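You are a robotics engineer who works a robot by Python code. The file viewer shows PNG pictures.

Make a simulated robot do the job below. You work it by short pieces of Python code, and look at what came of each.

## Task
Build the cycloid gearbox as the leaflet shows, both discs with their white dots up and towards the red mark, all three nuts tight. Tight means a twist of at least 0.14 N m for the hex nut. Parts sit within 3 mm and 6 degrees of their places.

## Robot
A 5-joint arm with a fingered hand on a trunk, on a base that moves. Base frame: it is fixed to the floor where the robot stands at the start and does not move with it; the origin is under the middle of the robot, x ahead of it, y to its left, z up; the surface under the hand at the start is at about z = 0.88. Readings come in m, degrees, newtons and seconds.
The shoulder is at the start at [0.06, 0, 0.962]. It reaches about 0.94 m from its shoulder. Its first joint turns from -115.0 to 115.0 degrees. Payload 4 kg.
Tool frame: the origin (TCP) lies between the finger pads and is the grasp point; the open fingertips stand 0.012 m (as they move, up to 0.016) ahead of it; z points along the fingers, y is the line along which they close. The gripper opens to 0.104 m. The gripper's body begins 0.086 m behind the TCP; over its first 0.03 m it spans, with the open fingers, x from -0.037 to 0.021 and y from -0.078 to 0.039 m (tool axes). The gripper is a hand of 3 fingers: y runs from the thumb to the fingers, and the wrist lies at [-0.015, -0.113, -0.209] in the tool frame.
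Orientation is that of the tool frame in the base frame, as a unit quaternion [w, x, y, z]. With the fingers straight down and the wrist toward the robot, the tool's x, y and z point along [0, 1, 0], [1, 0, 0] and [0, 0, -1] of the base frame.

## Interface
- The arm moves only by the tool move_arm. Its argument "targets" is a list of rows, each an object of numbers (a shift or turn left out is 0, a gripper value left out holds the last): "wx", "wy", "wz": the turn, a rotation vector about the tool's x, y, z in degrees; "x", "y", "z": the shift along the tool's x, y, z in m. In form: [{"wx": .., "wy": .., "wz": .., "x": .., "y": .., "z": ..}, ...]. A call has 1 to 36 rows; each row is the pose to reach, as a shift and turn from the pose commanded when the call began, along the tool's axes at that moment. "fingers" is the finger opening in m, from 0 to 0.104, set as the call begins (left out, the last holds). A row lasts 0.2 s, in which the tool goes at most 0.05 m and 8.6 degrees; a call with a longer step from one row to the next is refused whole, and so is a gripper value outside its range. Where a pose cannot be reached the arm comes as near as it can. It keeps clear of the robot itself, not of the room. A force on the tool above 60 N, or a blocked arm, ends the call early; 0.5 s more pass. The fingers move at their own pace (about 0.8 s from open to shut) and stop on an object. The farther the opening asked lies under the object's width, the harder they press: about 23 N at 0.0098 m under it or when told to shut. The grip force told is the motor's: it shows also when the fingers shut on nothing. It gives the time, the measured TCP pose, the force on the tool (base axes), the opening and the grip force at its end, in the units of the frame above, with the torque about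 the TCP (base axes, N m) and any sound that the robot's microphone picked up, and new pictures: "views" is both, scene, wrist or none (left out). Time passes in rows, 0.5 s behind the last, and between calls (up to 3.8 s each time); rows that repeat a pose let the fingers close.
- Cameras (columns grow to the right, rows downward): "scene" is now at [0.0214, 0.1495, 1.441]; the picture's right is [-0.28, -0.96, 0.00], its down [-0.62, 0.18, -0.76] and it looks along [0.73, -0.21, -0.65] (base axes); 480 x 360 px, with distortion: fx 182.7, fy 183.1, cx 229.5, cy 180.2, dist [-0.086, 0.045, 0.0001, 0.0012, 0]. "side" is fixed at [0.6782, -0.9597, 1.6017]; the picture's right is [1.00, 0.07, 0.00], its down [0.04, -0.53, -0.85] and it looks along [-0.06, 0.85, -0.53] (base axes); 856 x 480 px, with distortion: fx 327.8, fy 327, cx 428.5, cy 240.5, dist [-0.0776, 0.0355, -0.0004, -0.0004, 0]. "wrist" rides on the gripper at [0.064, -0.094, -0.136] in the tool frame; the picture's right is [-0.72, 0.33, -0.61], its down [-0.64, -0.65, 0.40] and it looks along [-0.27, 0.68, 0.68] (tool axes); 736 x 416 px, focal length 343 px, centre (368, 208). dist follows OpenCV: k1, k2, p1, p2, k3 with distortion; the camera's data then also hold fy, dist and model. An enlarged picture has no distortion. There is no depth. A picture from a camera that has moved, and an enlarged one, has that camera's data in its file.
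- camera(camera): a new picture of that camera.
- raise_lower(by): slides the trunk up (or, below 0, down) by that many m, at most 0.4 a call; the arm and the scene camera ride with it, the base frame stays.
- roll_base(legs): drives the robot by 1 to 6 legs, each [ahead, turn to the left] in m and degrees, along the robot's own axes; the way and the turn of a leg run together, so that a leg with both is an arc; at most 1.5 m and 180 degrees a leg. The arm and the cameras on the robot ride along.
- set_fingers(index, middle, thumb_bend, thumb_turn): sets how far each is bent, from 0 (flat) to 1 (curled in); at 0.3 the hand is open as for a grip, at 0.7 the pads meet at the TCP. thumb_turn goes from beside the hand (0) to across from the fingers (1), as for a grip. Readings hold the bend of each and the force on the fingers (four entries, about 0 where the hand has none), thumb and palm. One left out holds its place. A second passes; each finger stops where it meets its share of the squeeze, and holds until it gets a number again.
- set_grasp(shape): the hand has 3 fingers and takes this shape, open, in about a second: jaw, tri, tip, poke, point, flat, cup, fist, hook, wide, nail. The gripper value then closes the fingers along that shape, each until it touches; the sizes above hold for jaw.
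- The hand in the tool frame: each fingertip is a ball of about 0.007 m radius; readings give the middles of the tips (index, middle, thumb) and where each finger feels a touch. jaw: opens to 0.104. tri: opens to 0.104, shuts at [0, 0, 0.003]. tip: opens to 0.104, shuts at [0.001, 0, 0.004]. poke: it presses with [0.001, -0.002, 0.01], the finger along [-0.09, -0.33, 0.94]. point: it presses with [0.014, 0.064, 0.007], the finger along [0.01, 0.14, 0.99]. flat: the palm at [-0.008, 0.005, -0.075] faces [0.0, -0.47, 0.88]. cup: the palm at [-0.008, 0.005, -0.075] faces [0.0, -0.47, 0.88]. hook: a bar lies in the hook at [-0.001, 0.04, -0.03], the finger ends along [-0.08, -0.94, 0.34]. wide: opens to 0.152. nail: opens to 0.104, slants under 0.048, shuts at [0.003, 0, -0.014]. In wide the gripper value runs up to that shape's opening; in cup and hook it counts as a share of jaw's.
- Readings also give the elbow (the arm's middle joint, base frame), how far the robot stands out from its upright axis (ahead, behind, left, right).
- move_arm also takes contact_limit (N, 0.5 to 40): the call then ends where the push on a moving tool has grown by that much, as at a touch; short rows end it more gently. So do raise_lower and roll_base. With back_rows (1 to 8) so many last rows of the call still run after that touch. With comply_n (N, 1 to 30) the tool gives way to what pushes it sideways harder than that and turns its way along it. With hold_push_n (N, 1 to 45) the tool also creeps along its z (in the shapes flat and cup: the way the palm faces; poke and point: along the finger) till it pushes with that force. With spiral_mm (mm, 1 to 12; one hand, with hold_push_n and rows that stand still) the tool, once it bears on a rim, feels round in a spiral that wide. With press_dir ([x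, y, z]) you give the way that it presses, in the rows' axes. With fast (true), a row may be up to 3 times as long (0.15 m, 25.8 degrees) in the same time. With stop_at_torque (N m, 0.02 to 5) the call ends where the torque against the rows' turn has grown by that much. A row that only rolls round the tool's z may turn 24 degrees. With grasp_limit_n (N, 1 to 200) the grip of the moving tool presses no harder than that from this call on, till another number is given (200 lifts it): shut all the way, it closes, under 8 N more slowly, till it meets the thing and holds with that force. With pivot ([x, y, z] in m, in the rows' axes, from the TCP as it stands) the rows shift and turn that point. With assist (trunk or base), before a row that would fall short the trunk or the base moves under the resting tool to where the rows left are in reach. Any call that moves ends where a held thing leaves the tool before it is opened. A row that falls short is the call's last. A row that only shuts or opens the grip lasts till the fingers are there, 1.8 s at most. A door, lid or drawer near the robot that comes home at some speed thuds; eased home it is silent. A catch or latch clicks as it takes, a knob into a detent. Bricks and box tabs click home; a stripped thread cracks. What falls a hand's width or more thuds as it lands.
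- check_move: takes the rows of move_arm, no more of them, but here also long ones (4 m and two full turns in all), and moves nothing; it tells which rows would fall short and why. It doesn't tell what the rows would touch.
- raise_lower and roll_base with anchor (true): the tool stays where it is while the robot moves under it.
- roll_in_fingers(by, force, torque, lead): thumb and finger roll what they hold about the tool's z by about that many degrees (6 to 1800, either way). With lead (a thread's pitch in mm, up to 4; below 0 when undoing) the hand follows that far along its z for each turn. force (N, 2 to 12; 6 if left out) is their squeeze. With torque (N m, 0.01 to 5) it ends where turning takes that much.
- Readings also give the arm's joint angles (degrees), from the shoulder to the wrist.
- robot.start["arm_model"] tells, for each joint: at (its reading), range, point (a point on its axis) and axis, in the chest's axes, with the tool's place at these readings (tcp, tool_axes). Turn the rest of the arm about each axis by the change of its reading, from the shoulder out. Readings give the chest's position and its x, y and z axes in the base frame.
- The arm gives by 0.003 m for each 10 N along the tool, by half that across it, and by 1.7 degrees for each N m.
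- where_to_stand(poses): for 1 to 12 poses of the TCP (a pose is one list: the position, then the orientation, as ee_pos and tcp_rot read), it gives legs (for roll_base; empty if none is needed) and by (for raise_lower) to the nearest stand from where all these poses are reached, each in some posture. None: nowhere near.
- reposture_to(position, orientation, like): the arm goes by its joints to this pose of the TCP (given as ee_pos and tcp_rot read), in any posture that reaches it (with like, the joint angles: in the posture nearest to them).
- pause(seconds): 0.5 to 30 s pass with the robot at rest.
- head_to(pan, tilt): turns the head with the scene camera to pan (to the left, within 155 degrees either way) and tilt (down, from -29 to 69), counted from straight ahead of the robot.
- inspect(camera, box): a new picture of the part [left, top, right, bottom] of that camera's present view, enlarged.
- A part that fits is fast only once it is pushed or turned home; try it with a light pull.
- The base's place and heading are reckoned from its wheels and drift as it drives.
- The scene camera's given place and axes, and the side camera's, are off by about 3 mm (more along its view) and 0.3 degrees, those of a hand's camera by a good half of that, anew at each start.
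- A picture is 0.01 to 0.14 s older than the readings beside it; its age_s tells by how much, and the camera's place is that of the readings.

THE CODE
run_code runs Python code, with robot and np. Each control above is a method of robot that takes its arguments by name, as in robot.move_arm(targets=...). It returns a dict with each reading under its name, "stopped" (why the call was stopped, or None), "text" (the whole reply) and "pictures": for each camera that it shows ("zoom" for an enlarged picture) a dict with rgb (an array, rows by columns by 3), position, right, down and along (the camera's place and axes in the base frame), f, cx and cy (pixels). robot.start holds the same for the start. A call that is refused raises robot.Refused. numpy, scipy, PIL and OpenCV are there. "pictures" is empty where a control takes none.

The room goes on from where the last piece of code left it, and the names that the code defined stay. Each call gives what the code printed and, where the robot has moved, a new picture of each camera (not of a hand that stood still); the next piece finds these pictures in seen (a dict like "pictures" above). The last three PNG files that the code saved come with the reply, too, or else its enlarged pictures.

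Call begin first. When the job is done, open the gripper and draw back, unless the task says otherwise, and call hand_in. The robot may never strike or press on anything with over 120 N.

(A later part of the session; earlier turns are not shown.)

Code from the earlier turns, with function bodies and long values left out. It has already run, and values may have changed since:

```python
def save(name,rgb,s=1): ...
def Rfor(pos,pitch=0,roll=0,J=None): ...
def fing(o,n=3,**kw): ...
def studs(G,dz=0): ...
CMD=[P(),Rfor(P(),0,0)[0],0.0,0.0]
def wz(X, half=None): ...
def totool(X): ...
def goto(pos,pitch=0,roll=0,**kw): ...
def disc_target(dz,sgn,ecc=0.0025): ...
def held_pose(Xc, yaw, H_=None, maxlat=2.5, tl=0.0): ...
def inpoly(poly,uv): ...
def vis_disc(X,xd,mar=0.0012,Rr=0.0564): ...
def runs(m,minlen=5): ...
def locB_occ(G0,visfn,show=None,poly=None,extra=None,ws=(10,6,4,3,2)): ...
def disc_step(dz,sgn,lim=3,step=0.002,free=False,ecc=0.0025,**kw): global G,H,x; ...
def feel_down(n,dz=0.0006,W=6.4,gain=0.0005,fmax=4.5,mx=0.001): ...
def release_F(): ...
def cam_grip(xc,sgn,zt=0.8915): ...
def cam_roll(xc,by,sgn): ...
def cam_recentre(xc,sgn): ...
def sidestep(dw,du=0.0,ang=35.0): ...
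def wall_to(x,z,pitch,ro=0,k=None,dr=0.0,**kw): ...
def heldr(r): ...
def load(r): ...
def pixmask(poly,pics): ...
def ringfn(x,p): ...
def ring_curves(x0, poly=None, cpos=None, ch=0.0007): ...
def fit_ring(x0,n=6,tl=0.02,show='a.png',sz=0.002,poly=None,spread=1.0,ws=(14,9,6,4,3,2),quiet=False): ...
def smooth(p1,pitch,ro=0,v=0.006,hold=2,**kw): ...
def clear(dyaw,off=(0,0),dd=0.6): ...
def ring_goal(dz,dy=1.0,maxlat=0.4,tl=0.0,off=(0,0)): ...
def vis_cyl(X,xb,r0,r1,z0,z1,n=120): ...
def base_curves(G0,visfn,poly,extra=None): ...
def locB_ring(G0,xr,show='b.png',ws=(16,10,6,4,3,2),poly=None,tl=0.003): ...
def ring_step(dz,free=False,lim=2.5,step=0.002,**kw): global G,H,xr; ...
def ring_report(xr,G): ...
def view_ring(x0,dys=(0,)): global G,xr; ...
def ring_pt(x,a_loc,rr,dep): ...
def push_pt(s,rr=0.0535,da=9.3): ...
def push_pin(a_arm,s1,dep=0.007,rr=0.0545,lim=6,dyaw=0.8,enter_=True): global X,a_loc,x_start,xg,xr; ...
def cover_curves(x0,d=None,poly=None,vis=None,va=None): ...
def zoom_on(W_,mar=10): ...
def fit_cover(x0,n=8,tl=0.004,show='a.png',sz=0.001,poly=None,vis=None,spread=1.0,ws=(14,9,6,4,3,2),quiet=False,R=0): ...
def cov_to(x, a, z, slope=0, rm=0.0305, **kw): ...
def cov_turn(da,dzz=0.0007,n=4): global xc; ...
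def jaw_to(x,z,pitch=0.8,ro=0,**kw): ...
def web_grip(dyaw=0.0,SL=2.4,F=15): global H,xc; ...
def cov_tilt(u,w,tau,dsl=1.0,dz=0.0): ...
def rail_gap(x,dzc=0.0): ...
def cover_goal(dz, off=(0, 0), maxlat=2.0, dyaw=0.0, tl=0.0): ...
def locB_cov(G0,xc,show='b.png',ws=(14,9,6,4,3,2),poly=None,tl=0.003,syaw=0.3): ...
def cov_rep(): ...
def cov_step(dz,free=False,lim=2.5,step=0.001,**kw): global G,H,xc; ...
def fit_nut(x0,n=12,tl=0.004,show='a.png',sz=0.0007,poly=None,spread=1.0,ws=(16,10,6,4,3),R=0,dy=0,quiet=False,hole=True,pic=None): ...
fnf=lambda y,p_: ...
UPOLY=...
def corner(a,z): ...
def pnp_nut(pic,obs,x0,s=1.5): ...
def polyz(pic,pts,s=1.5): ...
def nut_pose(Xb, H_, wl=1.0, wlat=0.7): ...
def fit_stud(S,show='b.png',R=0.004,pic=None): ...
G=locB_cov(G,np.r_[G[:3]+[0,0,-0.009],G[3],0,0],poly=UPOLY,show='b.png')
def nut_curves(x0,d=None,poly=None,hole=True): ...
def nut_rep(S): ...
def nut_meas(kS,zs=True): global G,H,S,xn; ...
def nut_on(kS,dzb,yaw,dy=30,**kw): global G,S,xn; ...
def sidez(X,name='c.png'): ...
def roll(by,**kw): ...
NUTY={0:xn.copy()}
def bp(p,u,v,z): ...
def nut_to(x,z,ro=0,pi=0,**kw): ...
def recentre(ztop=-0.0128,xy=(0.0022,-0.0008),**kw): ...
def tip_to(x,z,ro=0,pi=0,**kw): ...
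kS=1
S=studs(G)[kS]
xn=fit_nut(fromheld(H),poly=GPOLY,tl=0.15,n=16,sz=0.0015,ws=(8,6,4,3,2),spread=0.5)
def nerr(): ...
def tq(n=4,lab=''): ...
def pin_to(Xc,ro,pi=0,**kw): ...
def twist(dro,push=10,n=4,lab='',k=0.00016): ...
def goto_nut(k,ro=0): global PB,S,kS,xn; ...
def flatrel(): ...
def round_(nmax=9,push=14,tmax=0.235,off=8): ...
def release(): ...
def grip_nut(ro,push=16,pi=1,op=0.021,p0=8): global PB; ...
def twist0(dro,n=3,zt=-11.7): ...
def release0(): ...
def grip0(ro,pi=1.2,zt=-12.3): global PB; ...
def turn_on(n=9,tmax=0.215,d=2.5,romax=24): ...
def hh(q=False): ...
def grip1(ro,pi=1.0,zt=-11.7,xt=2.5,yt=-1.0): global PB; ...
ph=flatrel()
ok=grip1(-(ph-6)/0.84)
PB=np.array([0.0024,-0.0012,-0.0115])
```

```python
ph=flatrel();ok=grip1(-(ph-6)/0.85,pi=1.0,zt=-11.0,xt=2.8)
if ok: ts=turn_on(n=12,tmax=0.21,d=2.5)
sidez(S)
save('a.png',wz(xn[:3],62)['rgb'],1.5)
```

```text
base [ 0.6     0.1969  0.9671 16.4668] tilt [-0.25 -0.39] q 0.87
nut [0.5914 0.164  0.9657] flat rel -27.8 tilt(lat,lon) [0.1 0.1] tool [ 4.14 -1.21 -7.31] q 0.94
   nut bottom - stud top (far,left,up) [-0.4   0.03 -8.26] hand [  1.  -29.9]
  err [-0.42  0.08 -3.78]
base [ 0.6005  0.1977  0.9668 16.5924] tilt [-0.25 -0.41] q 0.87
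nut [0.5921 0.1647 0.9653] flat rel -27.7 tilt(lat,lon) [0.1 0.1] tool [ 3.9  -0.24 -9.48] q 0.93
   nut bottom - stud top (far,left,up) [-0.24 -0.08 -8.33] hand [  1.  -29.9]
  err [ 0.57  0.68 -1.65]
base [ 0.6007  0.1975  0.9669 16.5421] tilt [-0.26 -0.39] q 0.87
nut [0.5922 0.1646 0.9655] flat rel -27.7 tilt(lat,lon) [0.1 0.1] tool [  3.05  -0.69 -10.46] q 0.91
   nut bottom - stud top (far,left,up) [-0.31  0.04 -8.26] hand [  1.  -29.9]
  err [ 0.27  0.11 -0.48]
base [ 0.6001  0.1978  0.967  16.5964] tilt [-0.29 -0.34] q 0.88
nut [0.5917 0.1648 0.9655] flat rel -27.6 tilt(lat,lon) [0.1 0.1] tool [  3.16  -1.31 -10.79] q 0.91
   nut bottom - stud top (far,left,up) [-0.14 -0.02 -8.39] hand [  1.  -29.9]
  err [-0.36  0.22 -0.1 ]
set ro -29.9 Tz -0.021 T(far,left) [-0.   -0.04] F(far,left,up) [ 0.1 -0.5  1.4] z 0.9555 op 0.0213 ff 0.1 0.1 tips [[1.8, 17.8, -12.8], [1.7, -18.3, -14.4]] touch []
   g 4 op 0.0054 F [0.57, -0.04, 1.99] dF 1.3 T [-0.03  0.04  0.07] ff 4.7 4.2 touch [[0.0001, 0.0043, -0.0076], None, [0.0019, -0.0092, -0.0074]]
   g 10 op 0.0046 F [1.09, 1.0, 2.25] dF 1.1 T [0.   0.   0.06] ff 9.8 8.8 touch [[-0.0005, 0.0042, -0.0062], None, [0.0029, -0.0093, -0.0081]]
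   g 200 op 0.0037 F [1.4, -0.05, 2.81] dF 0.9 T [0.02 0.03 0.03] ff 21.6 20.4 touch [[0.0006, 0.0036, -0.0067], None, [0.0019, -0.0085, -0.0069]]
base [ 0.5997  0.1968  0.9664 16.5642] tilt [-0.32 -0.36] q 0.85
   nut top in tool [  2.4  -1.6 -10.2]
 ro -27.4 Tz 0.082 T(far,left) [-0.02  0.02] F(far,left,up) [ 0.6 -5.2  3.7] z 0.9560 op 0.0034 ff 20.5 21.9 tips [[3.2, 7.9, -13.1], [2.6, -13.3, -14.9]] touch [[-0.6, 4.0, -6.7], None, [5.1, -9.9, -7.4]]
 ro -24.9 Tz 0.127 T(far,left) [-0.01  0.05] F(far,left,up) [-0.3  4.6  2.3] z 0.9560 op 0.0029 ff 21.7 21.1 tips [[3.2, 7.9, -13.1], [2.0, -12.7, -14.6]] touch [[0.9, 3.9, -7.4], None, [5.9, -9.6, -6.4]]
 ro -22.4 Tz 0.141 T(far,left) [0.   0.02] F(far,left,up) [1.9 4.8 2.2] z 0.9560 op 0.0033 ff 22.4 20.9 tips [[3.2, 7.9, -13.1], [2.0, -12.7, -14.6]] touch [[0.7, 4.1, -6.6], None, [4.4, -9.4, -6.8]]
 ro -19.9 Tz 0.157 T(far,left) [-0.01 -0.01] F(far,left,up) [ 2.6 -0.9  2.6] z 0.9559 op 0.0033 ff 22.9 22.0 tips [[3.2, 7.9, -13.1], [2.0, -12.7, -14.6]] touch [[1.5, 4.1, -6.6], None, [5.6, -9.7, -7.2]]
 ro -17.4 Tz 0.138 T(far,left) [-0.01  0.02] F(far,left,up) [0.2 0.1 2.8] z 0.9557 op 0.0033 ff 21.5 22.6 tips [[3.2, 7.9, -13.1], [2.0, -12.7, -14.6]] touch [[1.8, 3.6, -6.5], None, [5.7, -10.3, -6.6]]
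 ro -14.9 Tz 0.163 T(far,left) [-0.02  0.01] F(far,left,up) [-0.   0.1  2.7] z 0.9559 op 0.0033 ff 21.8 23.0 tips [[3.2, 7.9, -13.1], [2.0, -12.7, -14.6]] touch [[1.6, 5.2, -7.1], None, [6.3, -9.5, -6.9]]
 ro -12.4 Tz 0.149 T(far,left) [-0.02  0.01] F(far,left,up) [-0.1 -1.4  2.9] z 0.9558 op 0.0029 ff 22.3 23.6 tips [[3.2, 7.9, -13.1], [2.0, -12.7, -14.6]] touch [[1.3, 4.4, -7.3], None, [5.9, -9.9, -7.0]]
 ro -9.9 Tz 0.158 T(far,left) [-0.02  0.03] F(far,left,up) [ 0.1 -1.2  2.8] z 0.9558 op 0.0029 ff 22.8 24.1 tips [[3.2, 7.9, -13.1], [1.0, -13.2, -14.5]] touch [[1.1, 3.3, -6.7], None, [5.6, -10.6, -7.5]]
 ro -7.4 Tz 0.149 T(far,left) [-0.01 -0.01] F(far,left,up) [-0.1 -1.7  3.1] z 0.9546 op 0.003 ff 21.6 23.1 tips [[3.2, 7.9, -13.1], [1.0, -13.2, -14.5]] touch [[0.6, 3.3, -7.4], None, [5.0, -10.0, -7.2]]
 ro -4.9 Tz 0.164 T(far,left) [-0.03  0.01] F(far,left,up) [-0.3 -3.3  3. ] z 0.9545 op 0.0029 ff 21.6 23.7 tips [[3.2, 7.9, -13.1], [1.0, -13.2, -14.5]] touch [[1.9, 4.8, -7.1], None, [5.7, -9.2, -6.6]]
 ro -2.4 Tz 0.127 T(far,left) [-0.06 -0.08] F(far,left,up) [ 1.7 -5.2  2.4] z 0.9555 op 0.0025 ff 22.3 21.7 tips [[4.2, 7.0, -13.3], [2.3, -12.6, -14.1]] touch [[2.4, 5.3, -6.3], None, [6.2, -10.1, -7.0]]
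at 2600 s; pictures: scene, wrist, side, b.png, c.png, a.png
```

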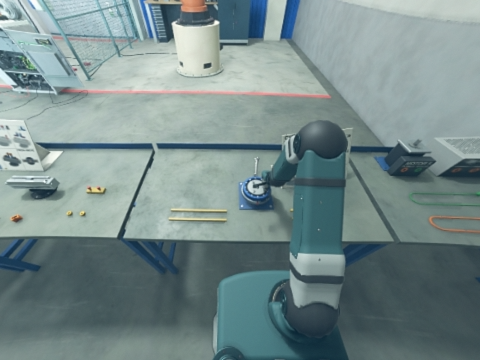

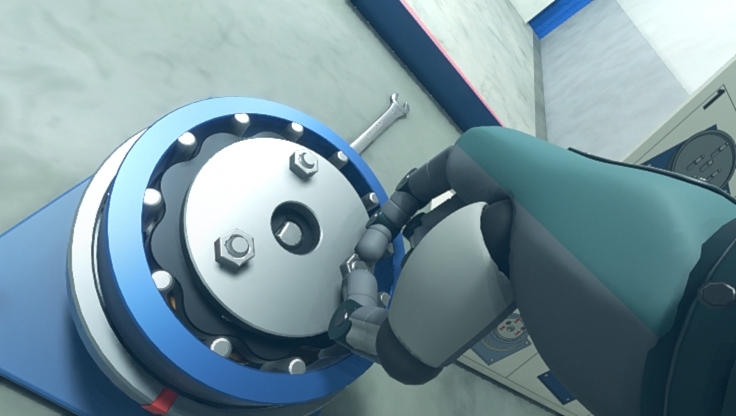

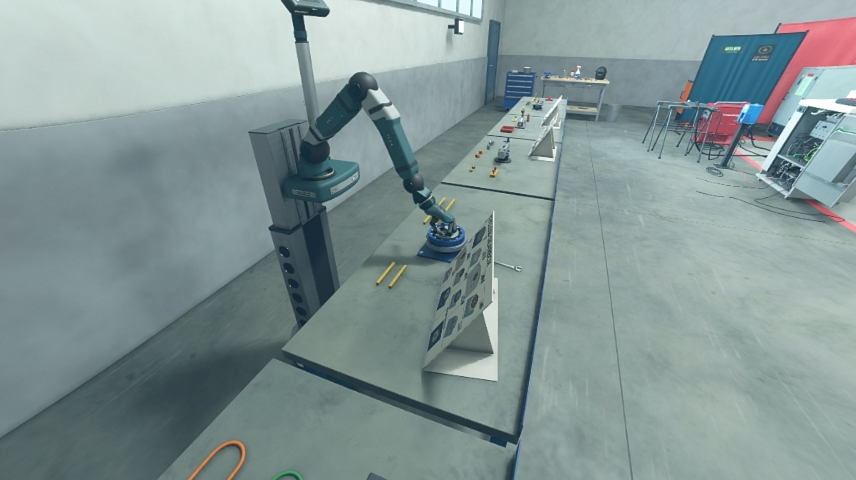

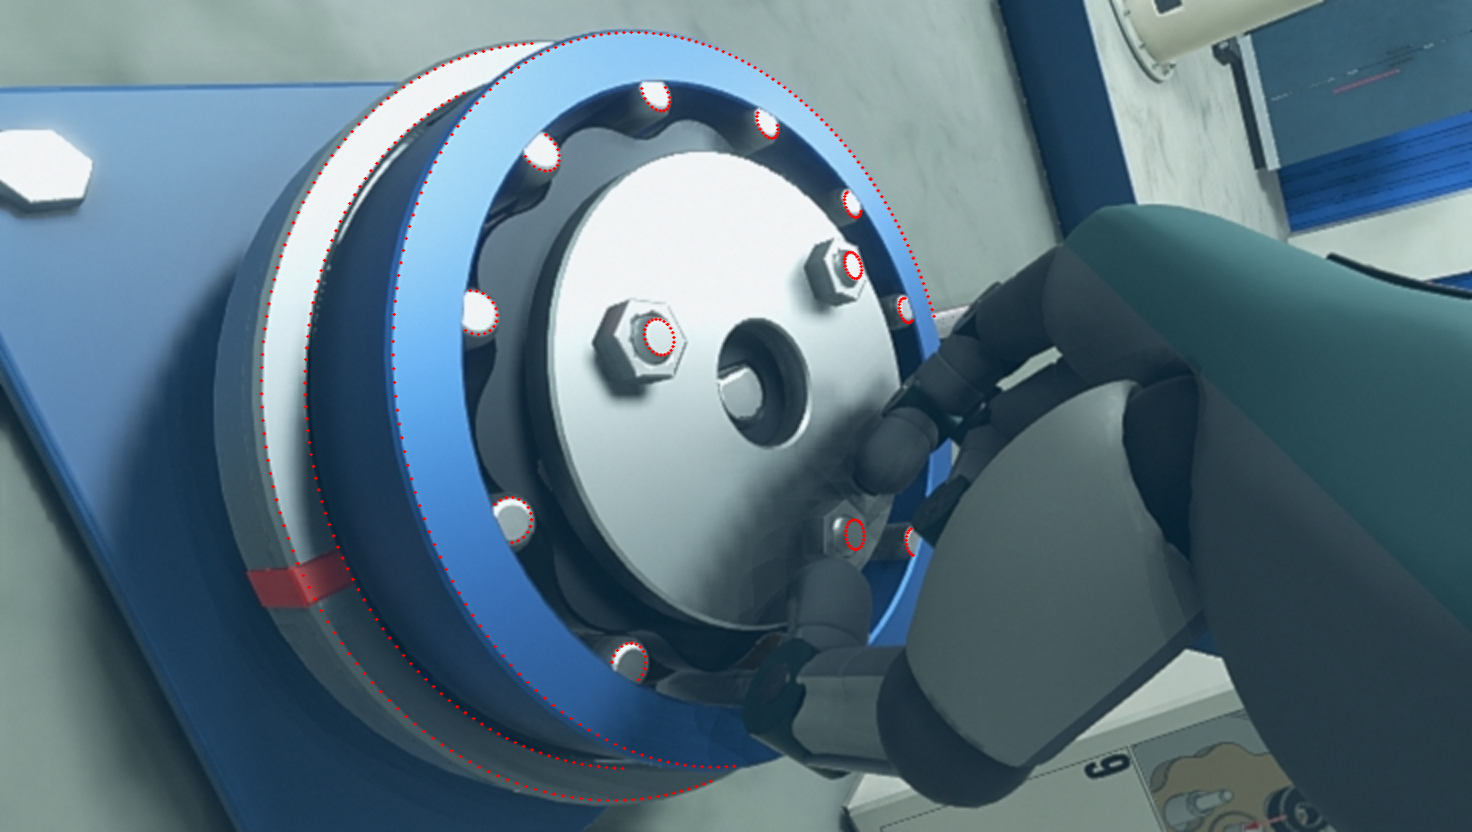

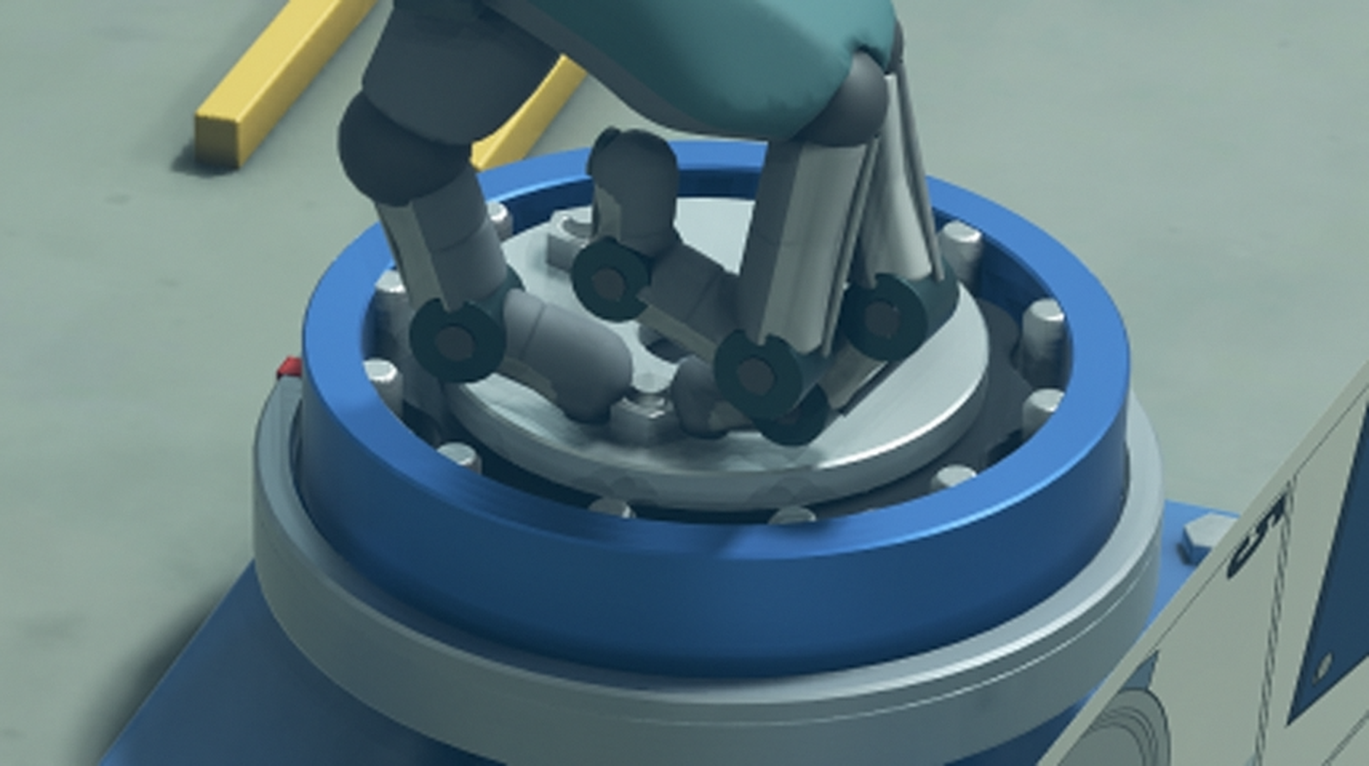

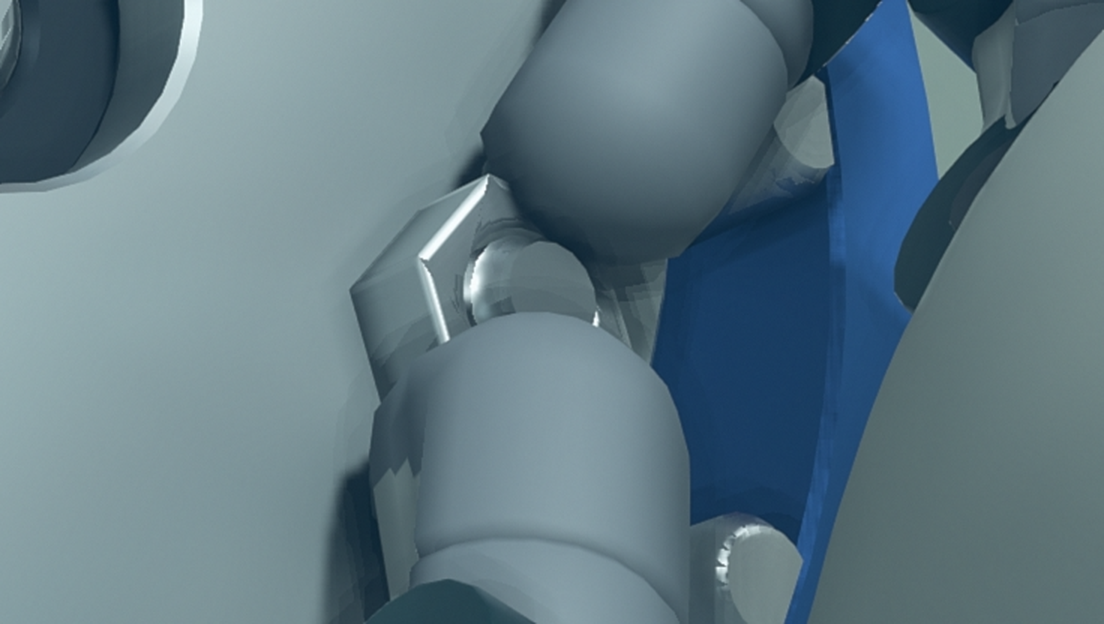

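```python
def after(ph,ro=0):
    global PB
    release0()
    PB=np.array([0.0024,-0.0012,-0.0115])
    r=pin_to(np.r_[xn[:2],xn[2]+0.006],ro,1,step=0.002,astep=3,hold=2,contact_limit=3)
    nut_on(kS,-0.0080,Rfor(S)[1]+ph,dy=20,sz=0.001);NUTY[kS]=xn.copy();return flatrel()
ph=after(18,-5);print(ph)
ok=grip1(-(ph-7)/0.84,pi=1.0,zt=-11.4,xt=2.5)
if ok: ts=turn_on(n=12,tmax=0.21,d=2.5)
sidez(S)
save('a.png',wz(xn[:3],62)['rgb'],1.5)
```

```text
base [ 0.599   0.1971  0.9661 16.2585] tilt [-0.11 -0.08] q 0.87
nut [0.5903 0.1643 0.9647] flat rel 19.1 tilt(lat,lon) [ 0.  -0.1] tool [ 2.01 -2.64 -4.75] q 0.93
   nut bottom - stud top (far,left,up) [-0.58  0.1  -8.16] hand [ 1. -5.]
19.12510987439056
base [ 0.5998  0.1972  0.9669 16.1707] tilt [-0.05 -0.3 ] q 0.87
nut [0.591  0.1644 0.9655] flat rel 18.9 tilt(lat,lon) [ 0.  -0.1] tool [ 3.08 -0.32 -8.27] q 0.96
   nut bottom - stud top (far,left,up) [-0.7 -0.  -8.2] hand [  1.  -14.4]
  err [ 0.69  0.05 -3.08]
base [ 0.5991  0.1972  0.967  16.2141] tilt [-0.05 -0.3 ] q 0.88
nut [0.5902 0.1644 0.9657] flat rel 19.1 tilt(lat,lon) [ 0.  -0.1] tool [  2.67  -1.51 -10.39] q 0.95
   nut bottom - stud top (far,left,up) [-0.66  0.06 -8.13] hand [  1.  -14.4]
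  err [-0.51  0.04 -0.96]
base [ 0.5995  0.1968  0.9665 16.1528] tilt [-0.03 -0.31] q 0.88
nut [0.5907 0.1641 0.9651] flat rel 19.1 tilt(lat,lon) [ 0.  -0.1] tool [  2.35  -0.63 -10.33] q 0.95
   nut bottom - stud top (far,left,up) [-0.58  0.06 -8.23] hand [  1.  -14.4]
  err [ 0.35 -0.34 -0.92]
base [ 0.5997  0.1965  0.967  16.1299] tilt [-0.04 -0.3 ] q 0.89
nut [0.5908 0.1638 0.9657] flat rel 19.0 tilt(lat,lon) [ 0.1 -0.1] tool [  2.12  -0.81 -11.55] q 0.95
   nut bottom - stud top (far,left,up) [-0.71  0.12 -8.13] hand [  1.  -14.4]
  err [ 0.17 -0.37  0.28]
set ro -14.4 Tz 0.030 T(far,left) [-0.02  0.04] F(far,left,up) [ 0.   0.2 -0.1] z 0.9544 op 0.0216 ff 0.0 0.0 tips [[1.7, 18.0, -14.0], [2.4, -18.4, -14.6]] touch []
   g 4 op 0.0084 F [0.0, -1.01, 0.85] dF 2.0 T [ 0.04 -0.02  0.02] ff 4.2 3.8 touch [[0.0, 0.0047, -0.0078], None, [0.0043, -0.0079, -0.0111]]
   g 10 op 0.0073 F [-0.15, -2.86, 1.81] dF 1.6 T [ 0.03 -0.01  0.04] ff 9.5 9.9 touch [[-0.0003, 0.0052, -0.0072], None, [0.0042, -0.0084, -0.0097]]
   g 200 op 0.0055 F [0.28, 1.89, 2.29] dF 4.7 T [-0.02  0.03  0.12] ff 26.4 25.3 touch [[-0.0005, 0.0048, -0.007], None, [-0.0014, -0.0075, -0.009]]
chatter
at 2614 s; pictures: scene, wrist, side, b.png, c.png, a.png
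```

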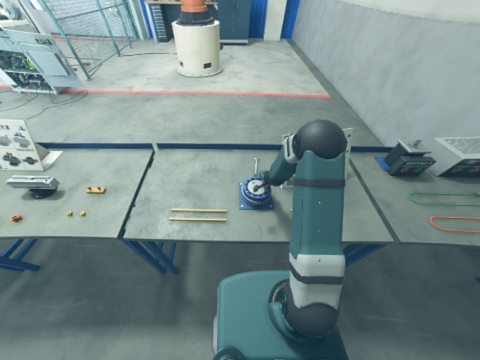

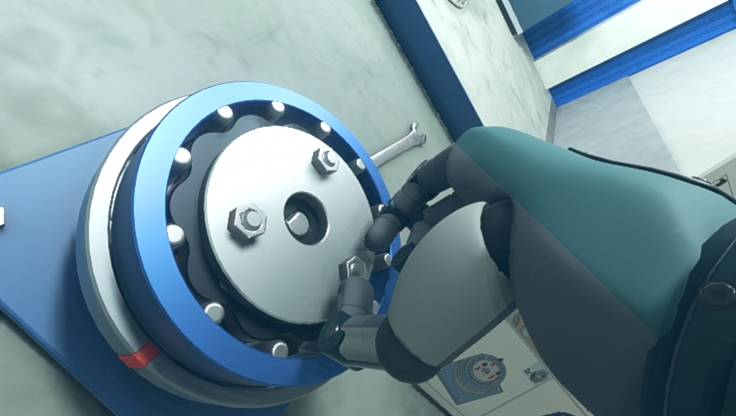

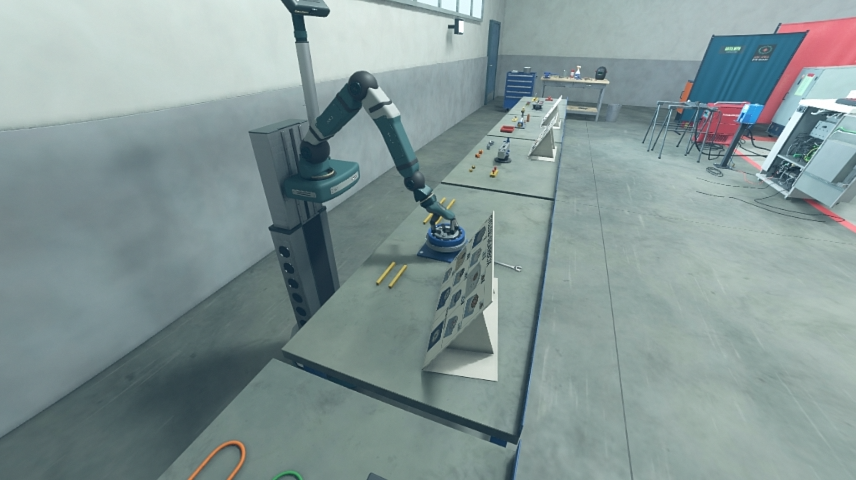

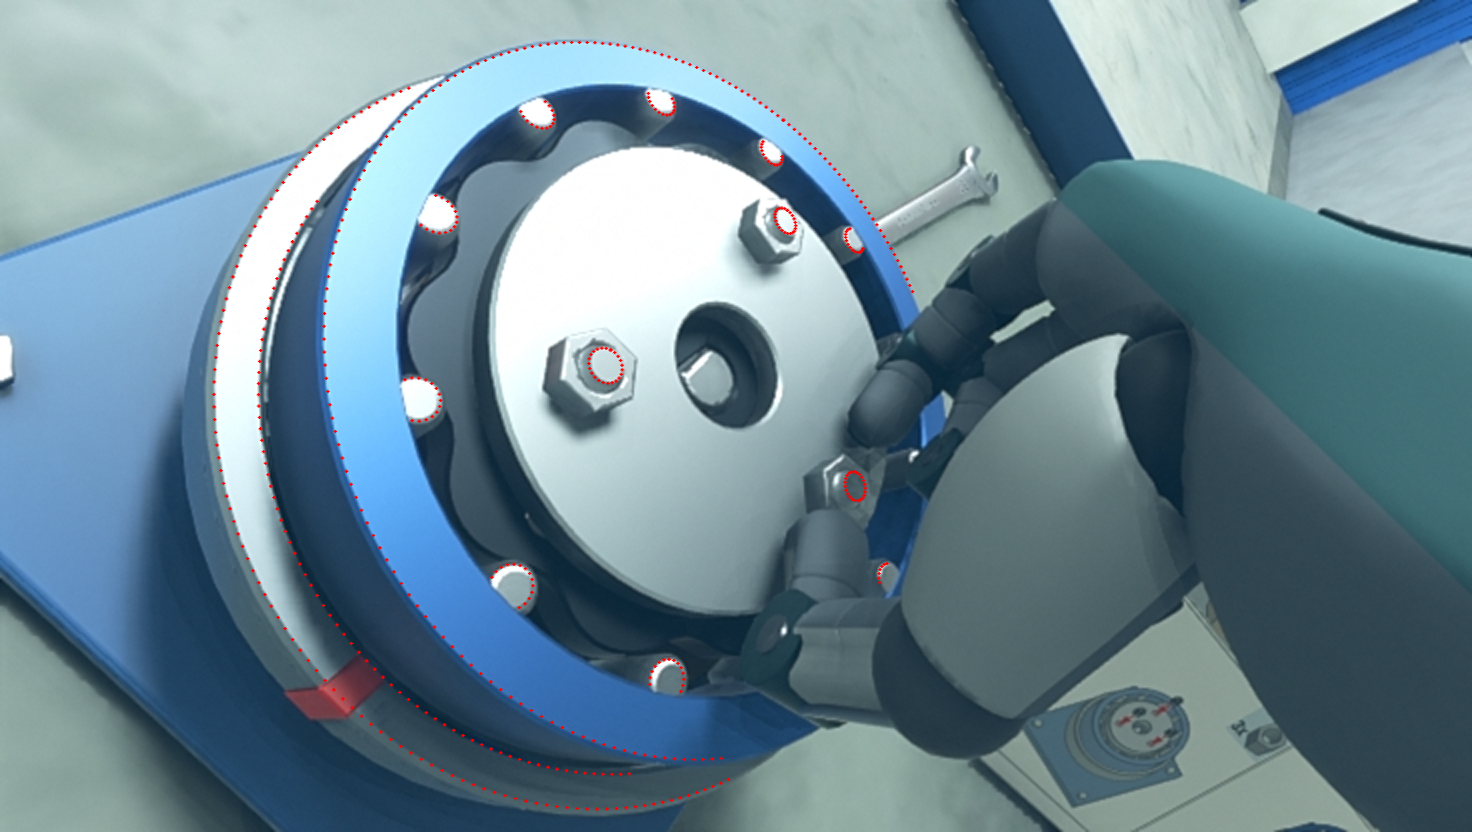

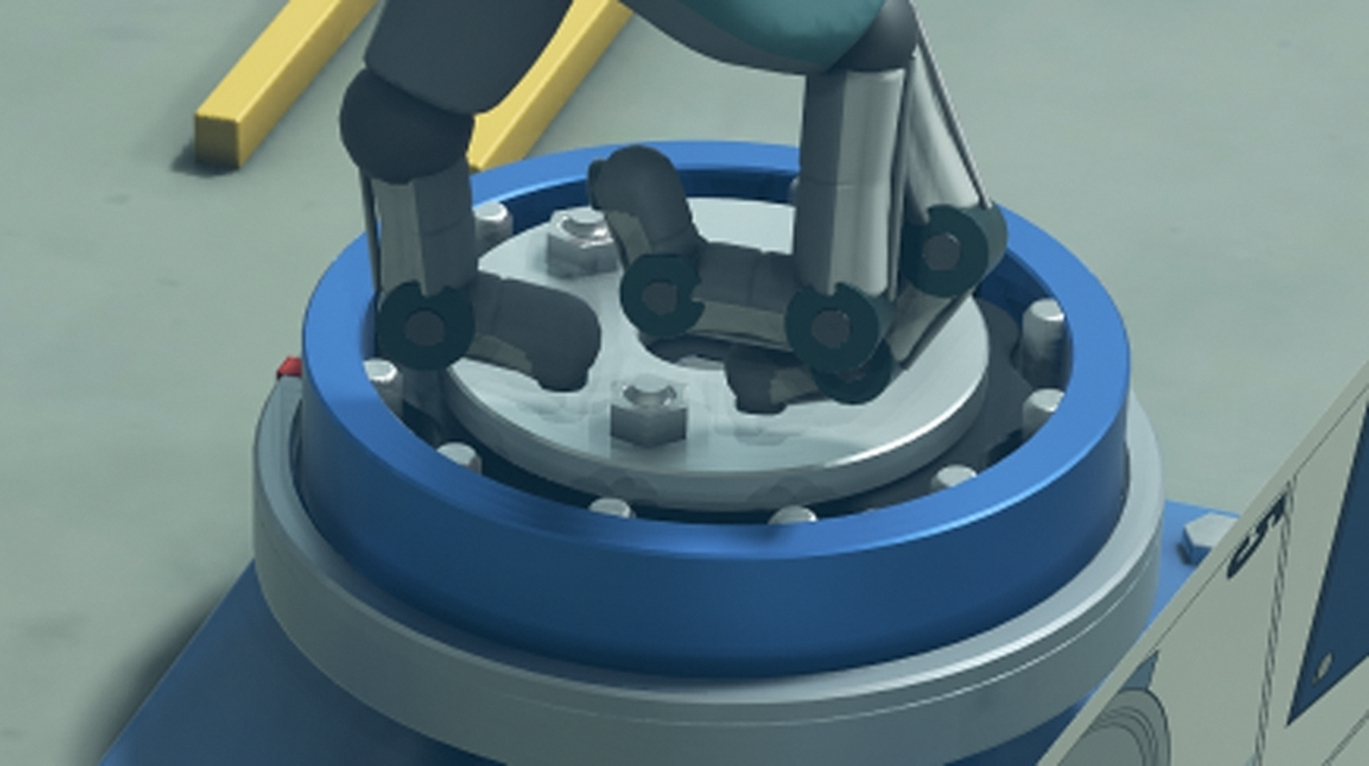

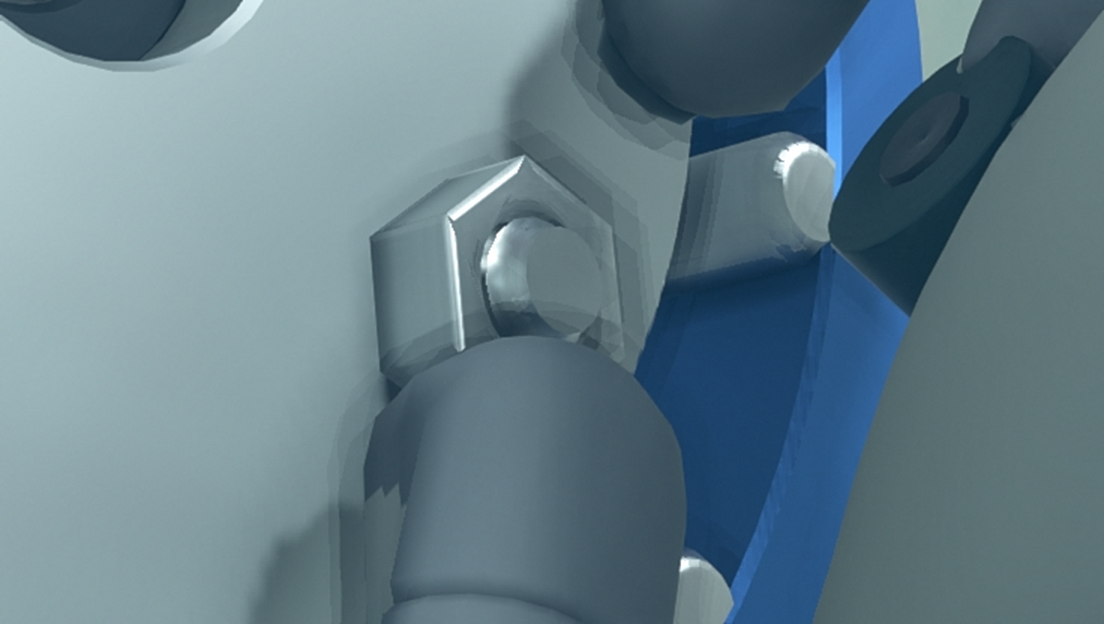

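```python
print(CMD[0],CMD[2],CMD[3])
nut_on(kS,-0.008,xn[3],dy=20,sz=0.001);print('flatrel',flatrel())
```

```text
[0.5919 0.1616 0.9604] 1.1876215067423388 -14.29948639690684
base [ 0.6001  0.1983  0.9675 16.1849] tilt [-0.05 -0.47] q 0.89
nut [0.5911 0.1656 0.9662] flat rel 18.6 tilt(lat,lon) [ 0.  -0.1] tool [ 3.04 -0.99 -6.36] q 0.93
   nut bottom - stud top (far,left,up) [-0.78  0.11 -8.11] hand [  1.2 -14.3]
flatrel 18.638520287221496
at 2614 s; pictures: b.png, a.png
```

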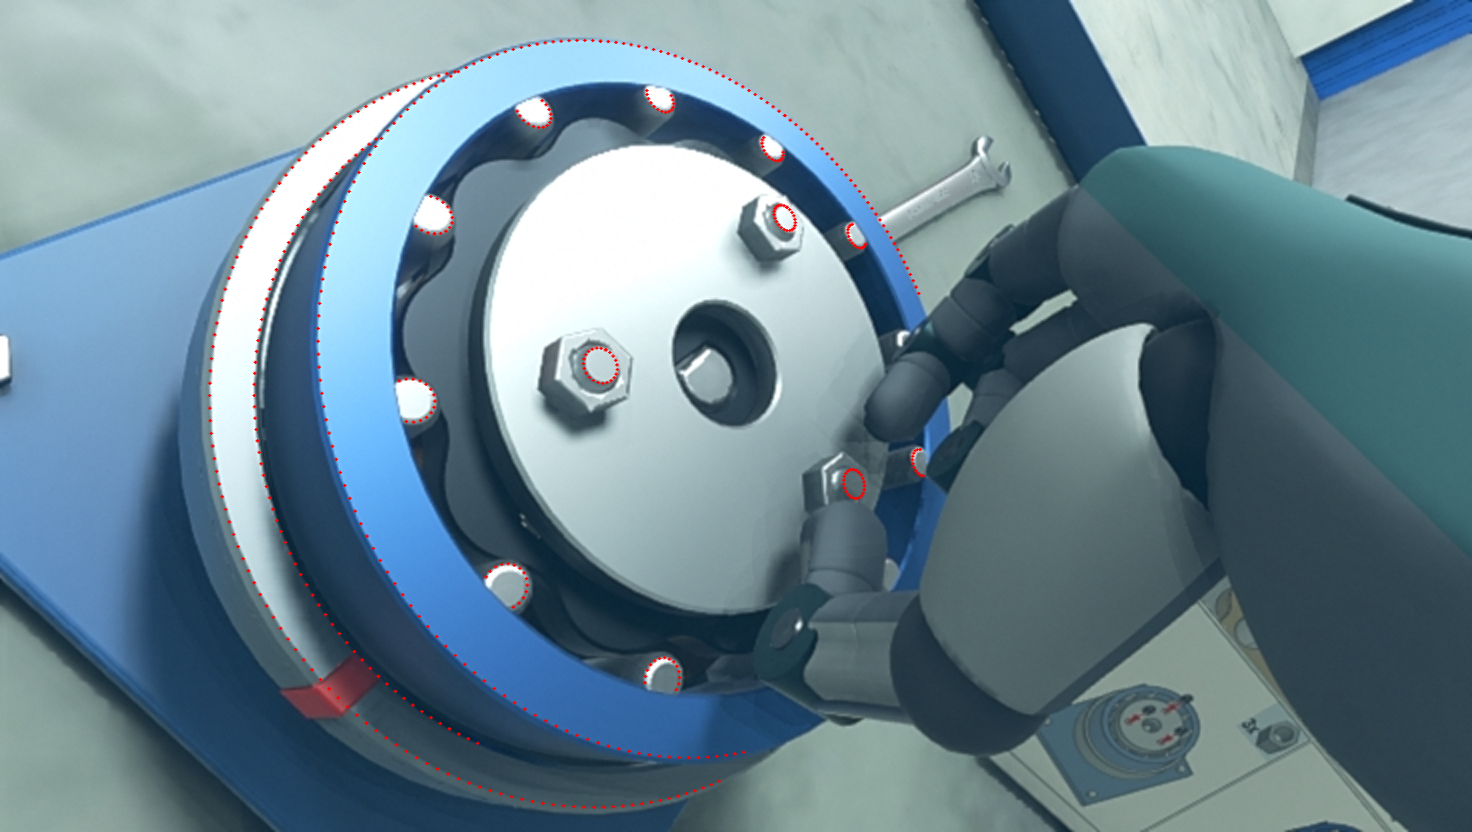

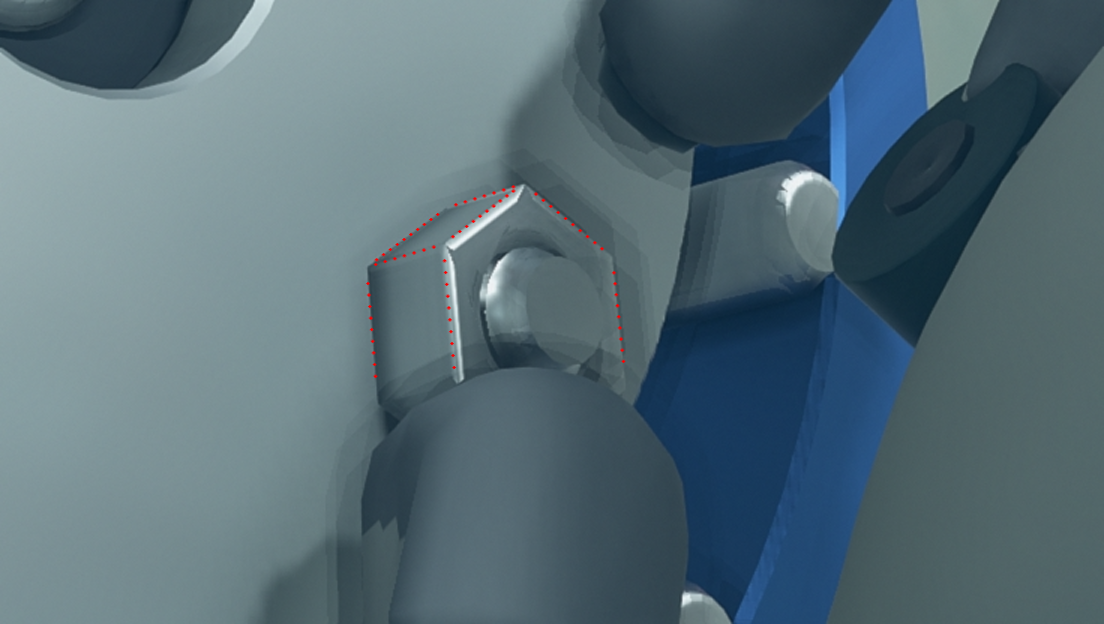

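```python
ph=flatrel()
ok=grip1(-(ph-6)/0.84+3,pi=1.0,zt=-11.4,xt=2.5)
print(ok)
if ok:
    ts=turn_on(n=12,tmax=0.205,d=2.5);print(np.round(ts,3))
```

```text
base [ 0.6002  0.1991  0.9672 16.1899] tilt [ 0.01 -0.35] q 0.89
nut [0.5913 0.1663 0.9658] flat rel 18.5 tilt(lat,lon) [ 0.  -0.1] tool [ 3.8  -0.9  -7.09] q 0.96
   nut bottom - stud top (far,left,up) [-0.73  0.02 -8.18] hand [  1. -12.]
  err [ 0.2   0.72 -4.35]
base [ 0.5996  0.1991  0.9668 16.1514] tilt [-0.   -0.34] q 0.88
nut [0.5907 0.1664 0.9654] flat rel 18.7 tilt(lat,lon) [ 0.  -0.1] tool [ 2.92 -1.62 -9.49] q 0.97
   nut bottom - stud top (far,left,up) [-0.71  0.09 -8.19] hand [  1. -12.]
  err [-0.59  0.23 -1.86]
base [ 0.5991  0.1992  0.9667 16.1226] tilt [ 0.02 -0.37] q 0.89
nut [0.5902 0.1665 0.9653] flat rel 18.6 tilt(lat,lon) [ 0.  -0.1] tool [  2.74  -1.65 -10.51] q 0.97
   nut bottom - stud top (far,left,up) [-0.67  0.1  -8.19] hand [  1. -12.]
  err [-0.63  0.18 -0.82]
base [ 0.6     0.1984  0.9662 16.1409] tilt [-0.01 -0.34] q 0.86
nut [0.591  0.1657 0.965 ] flat rel 18.6 tilt(lat,lon) [ 0.  -0.1] tool [  1.95  -0.39 -10.63] q 0.95
   nut bottom - stud top (far,left,up) [-0.85  0.1  -8.07] hand [  1. -12.]
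  err [ 0.55 -0.7  -0.65]
base [ 0.5992  0.1983  0.9671 16.0732] tilt [-0.01 -0.35] q 0.88
nut [0.5903 0.1656 0.9658] flat rel 18.6 tilt(lat,lon) [ 0.  -0.1] tool [  2.08  -1.49 -11.92] q 0.95
   nut bottom - stud top (far,left,up) [-0.82  0.15 -8.12] hand [  1. -12.]
  err [-0.53 -0.3   0.63]
set ro -12.0 Tz -0.011 T(far,left) [-0.01  0.  ] F(far,left,up) [-0.4  0.2  0. ] z 0.9540 op 0.0216 ff 0.0 0.0 tips [[2.5, 17.9, -12.8], [2.5, -18.1, -14.8]] touch []
   g 4 op 0.0081 F [0.64, -0.13, 0.87] dF 0.4 T [0.03 0.01 0.02] ff 4.7 4.9 touch [[0.0013, 0.0054, -0.0082], None, [0.0036, -0.0085, -0.0093]]
   g 10 op 0.0077 F [0.14, -1.57, 1.98] dF 2.2 T [ 0.06 -0.02  0.02] ff 9.7 9.4 touch [[0.0004, 0.0055, -0.0068], None, [0.0049, -0.0081, -0.0106]]
   g 200 op 0.0069 F [-0.12, -2.6, 2.35] dF 1.6 T [-0.03  0.01  0.05] ff 20.1 20.8 touch [[-0.0005, 0.0057, -0.0068], None, [0.0051, -0.0073, -0.0091]]
base [ 0.5998  0.1984  0.9657 16.024 ] tilt [ 0.01 -0.38] q 0.86
   nut top in tool [  2.5   0.2 -10.1]
True
 ro -9.5 Tz 0.092 T(far,left) [-0.01  0.  ] F(far,left,up) [ 0.1 -3.2  3.1] z 0.9560 op 0.0068 ff 20.9 22.5 tips [[2.7, 10.1, -12.8], [2.1, -12.3, -14.9]] touch [[0.6, 5.3, -7.1], None, [3.3, -8.7, -8.6]]
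 ro -7.0 Tz 0.088 T(far,left) [-0.02  0.01] F(far,left,up) [-0.4 -3.2  5.4] z 0.9559 op 0.0069 ff 22.1 24.9 tips [[2.9, 10.7, -12.3], [2.1, -12.3, -14.9]] touch [[-0.8, 5.7, -6.4], None, [3.9, -9.2, -9.4]]
 ro -4.5 Tz 0.153 T(far,left) [-0.01  0.02] F(far,left,up) [ 2.1 -3.7  4.9] z 0.9559 op 0.0068 ff 22.3 24.0 tips [[2.9, 10.7, -12.3], [1.2, -12.7, -14.7]] touch [[-0.2, 5.3, -6.3], None, [4.0, -8.6, -8.5]]
 ro -2.0 Tz 0.152 T(far,left) [-0.03  0.04] F(far,left,up) [-0.2 -5.5  5.1] z 0.9559 op 0.0068 ff 21.3 25.6 tips [[2.9, 10.7, -12.3], [1.2, -12.7, -14.7]] touch [[-0.1, 5.9, -7.5], None, [3.5, -9.7, -9.0]]
 ro 0.5 Tz 0.199 T(far,left) [-0.01  0.01] F(far,left,up) [ 1.9 -2.7  4.5] z 0.9558 op 0.0068 ff 22.4 24.1 tips [[2.9, 10.7, -12.3], [1.2, -12.7, -14.7]] touch [[1.8, 5.3, -7.7], None, [4.8, -9.5, -7.6]]
 ro 3.0 Tz 0.181 T(far,left) [-0.   -0.03] F(far,left,up) [ 2.2 -5.3  4.6] z 0.9558 op 0.0066 ff 22.2 22.9 tips [[3.3, 11.2, -11.7], [2.3, -13.6, -15.0]] touch [[2.3, 5.3, -6.6], None, [3.9, -9.0, -8.2]]
 ro 5.5 Tz 0.169 T(far,left) [-0.02 -0.  ] F(far,left,up) [-0.2 -6.8  5.2] z 0.9559 op 0.0065 ff 22.2 24.9 tips [[2.9, 9.9, -11.9], [2.3, -13.6, -15.0]] touch [[1.9, 5.5, -6.9], None, [3.7, -9.3, -7.6]]
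 ro 8.0 Tz 0.164 T(far,left) [-0.01 -0.01] F(far,left,up) [-0.1 -5.3  5.1] z 0.9547 op 0.0065 ff 21.8 24.5 tips [[2.9, 9.9, -11.9], [3.2, -13.8, -15.0]] touch [[3.1, 6.4, -6.9], None, [4.5, -8.5, -7.8]]
 ro 10.5 Tz 0.152 T(far,left) [-0.01 -0.01] F(far,left,up) [ 0.3 -3.6  5.3] z 0.9557 op 0.0063 ff 21.9 23.9 tips [[2.9, 9.9, -11.9], [3.2, -13.8, -15.0]] touch [[2.9, 6.4, -7.7], None, [5.5, -8.7, -7.8]]
[0.092 0.088 0.153 0.152 0.199 0.181 0.169 0.164 0.152]
at 2652 s; pictures: scene, wrist, side, b.png, a.png
```

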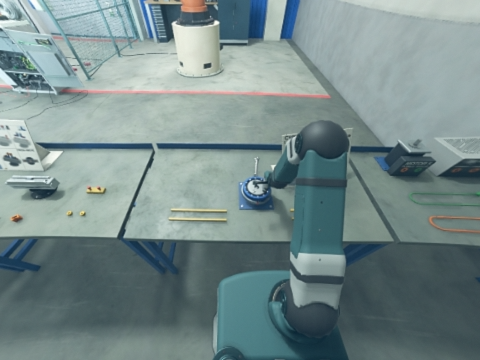

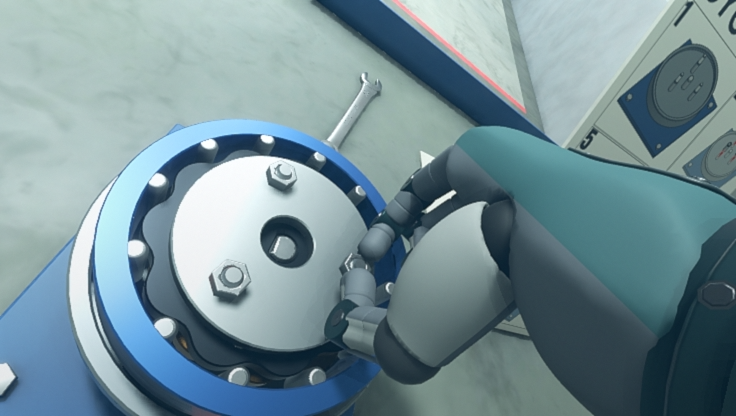

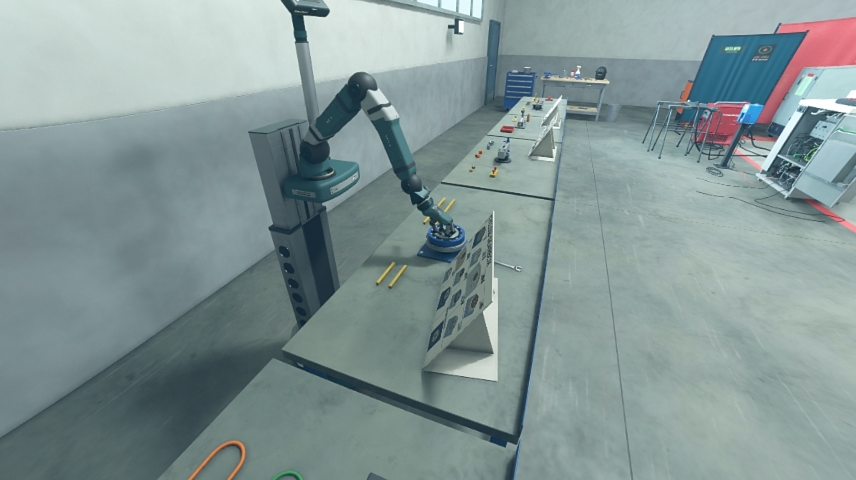

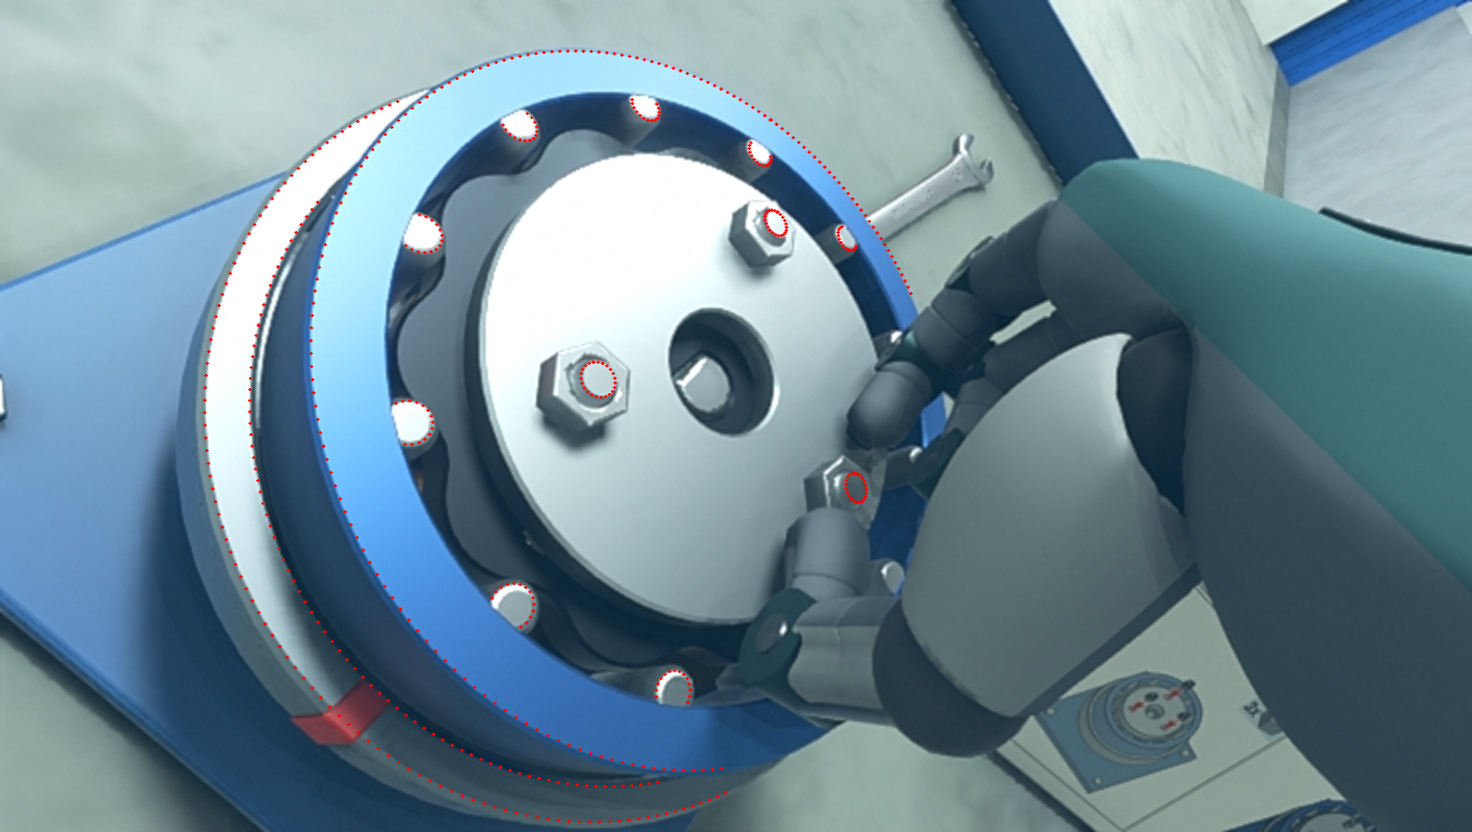

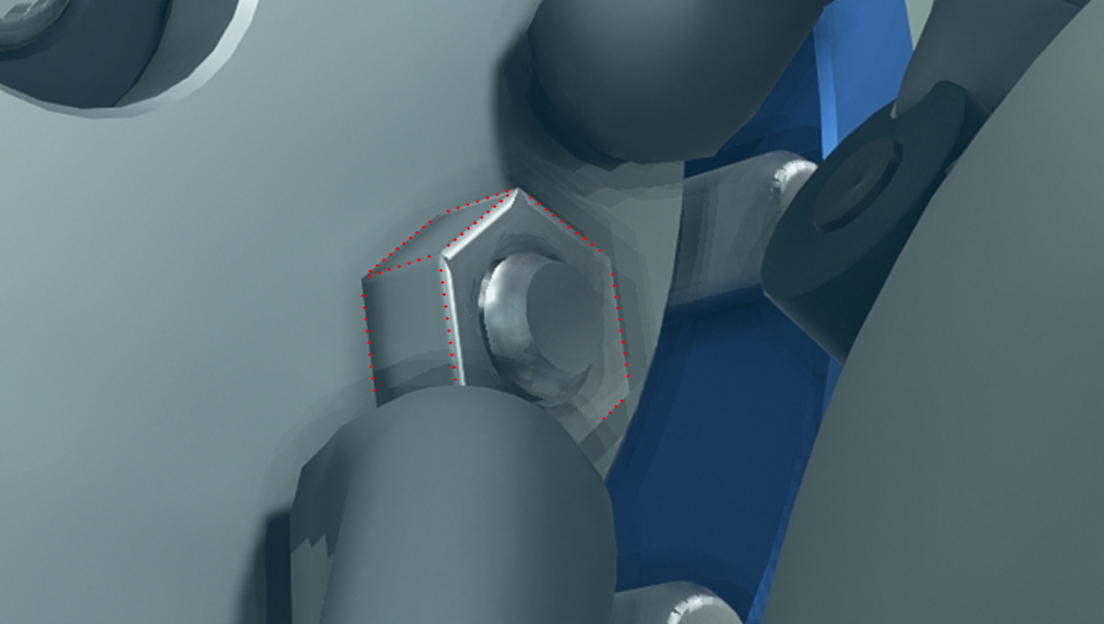

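```python
print(after(ph-8,0))
```

```text
base [ 0.5999  0.1959  0.9668 16.322 ] tilt [-0.24 -0.22] q 0.88
nut [0.5911 0.1632 0.9658] flat rel 15.5 tilt(lat,lon) [ 0.  -0.1] tool [ 0.3   0.15 -5.48] q 0.91
   nut bottom - stud top (far,left,up) [-0.68  0.11 -7.78] hand [1. 0.]
15.524940062553071
at 2656 s; pictures: scene, wrist, side, b.png, a.png
```

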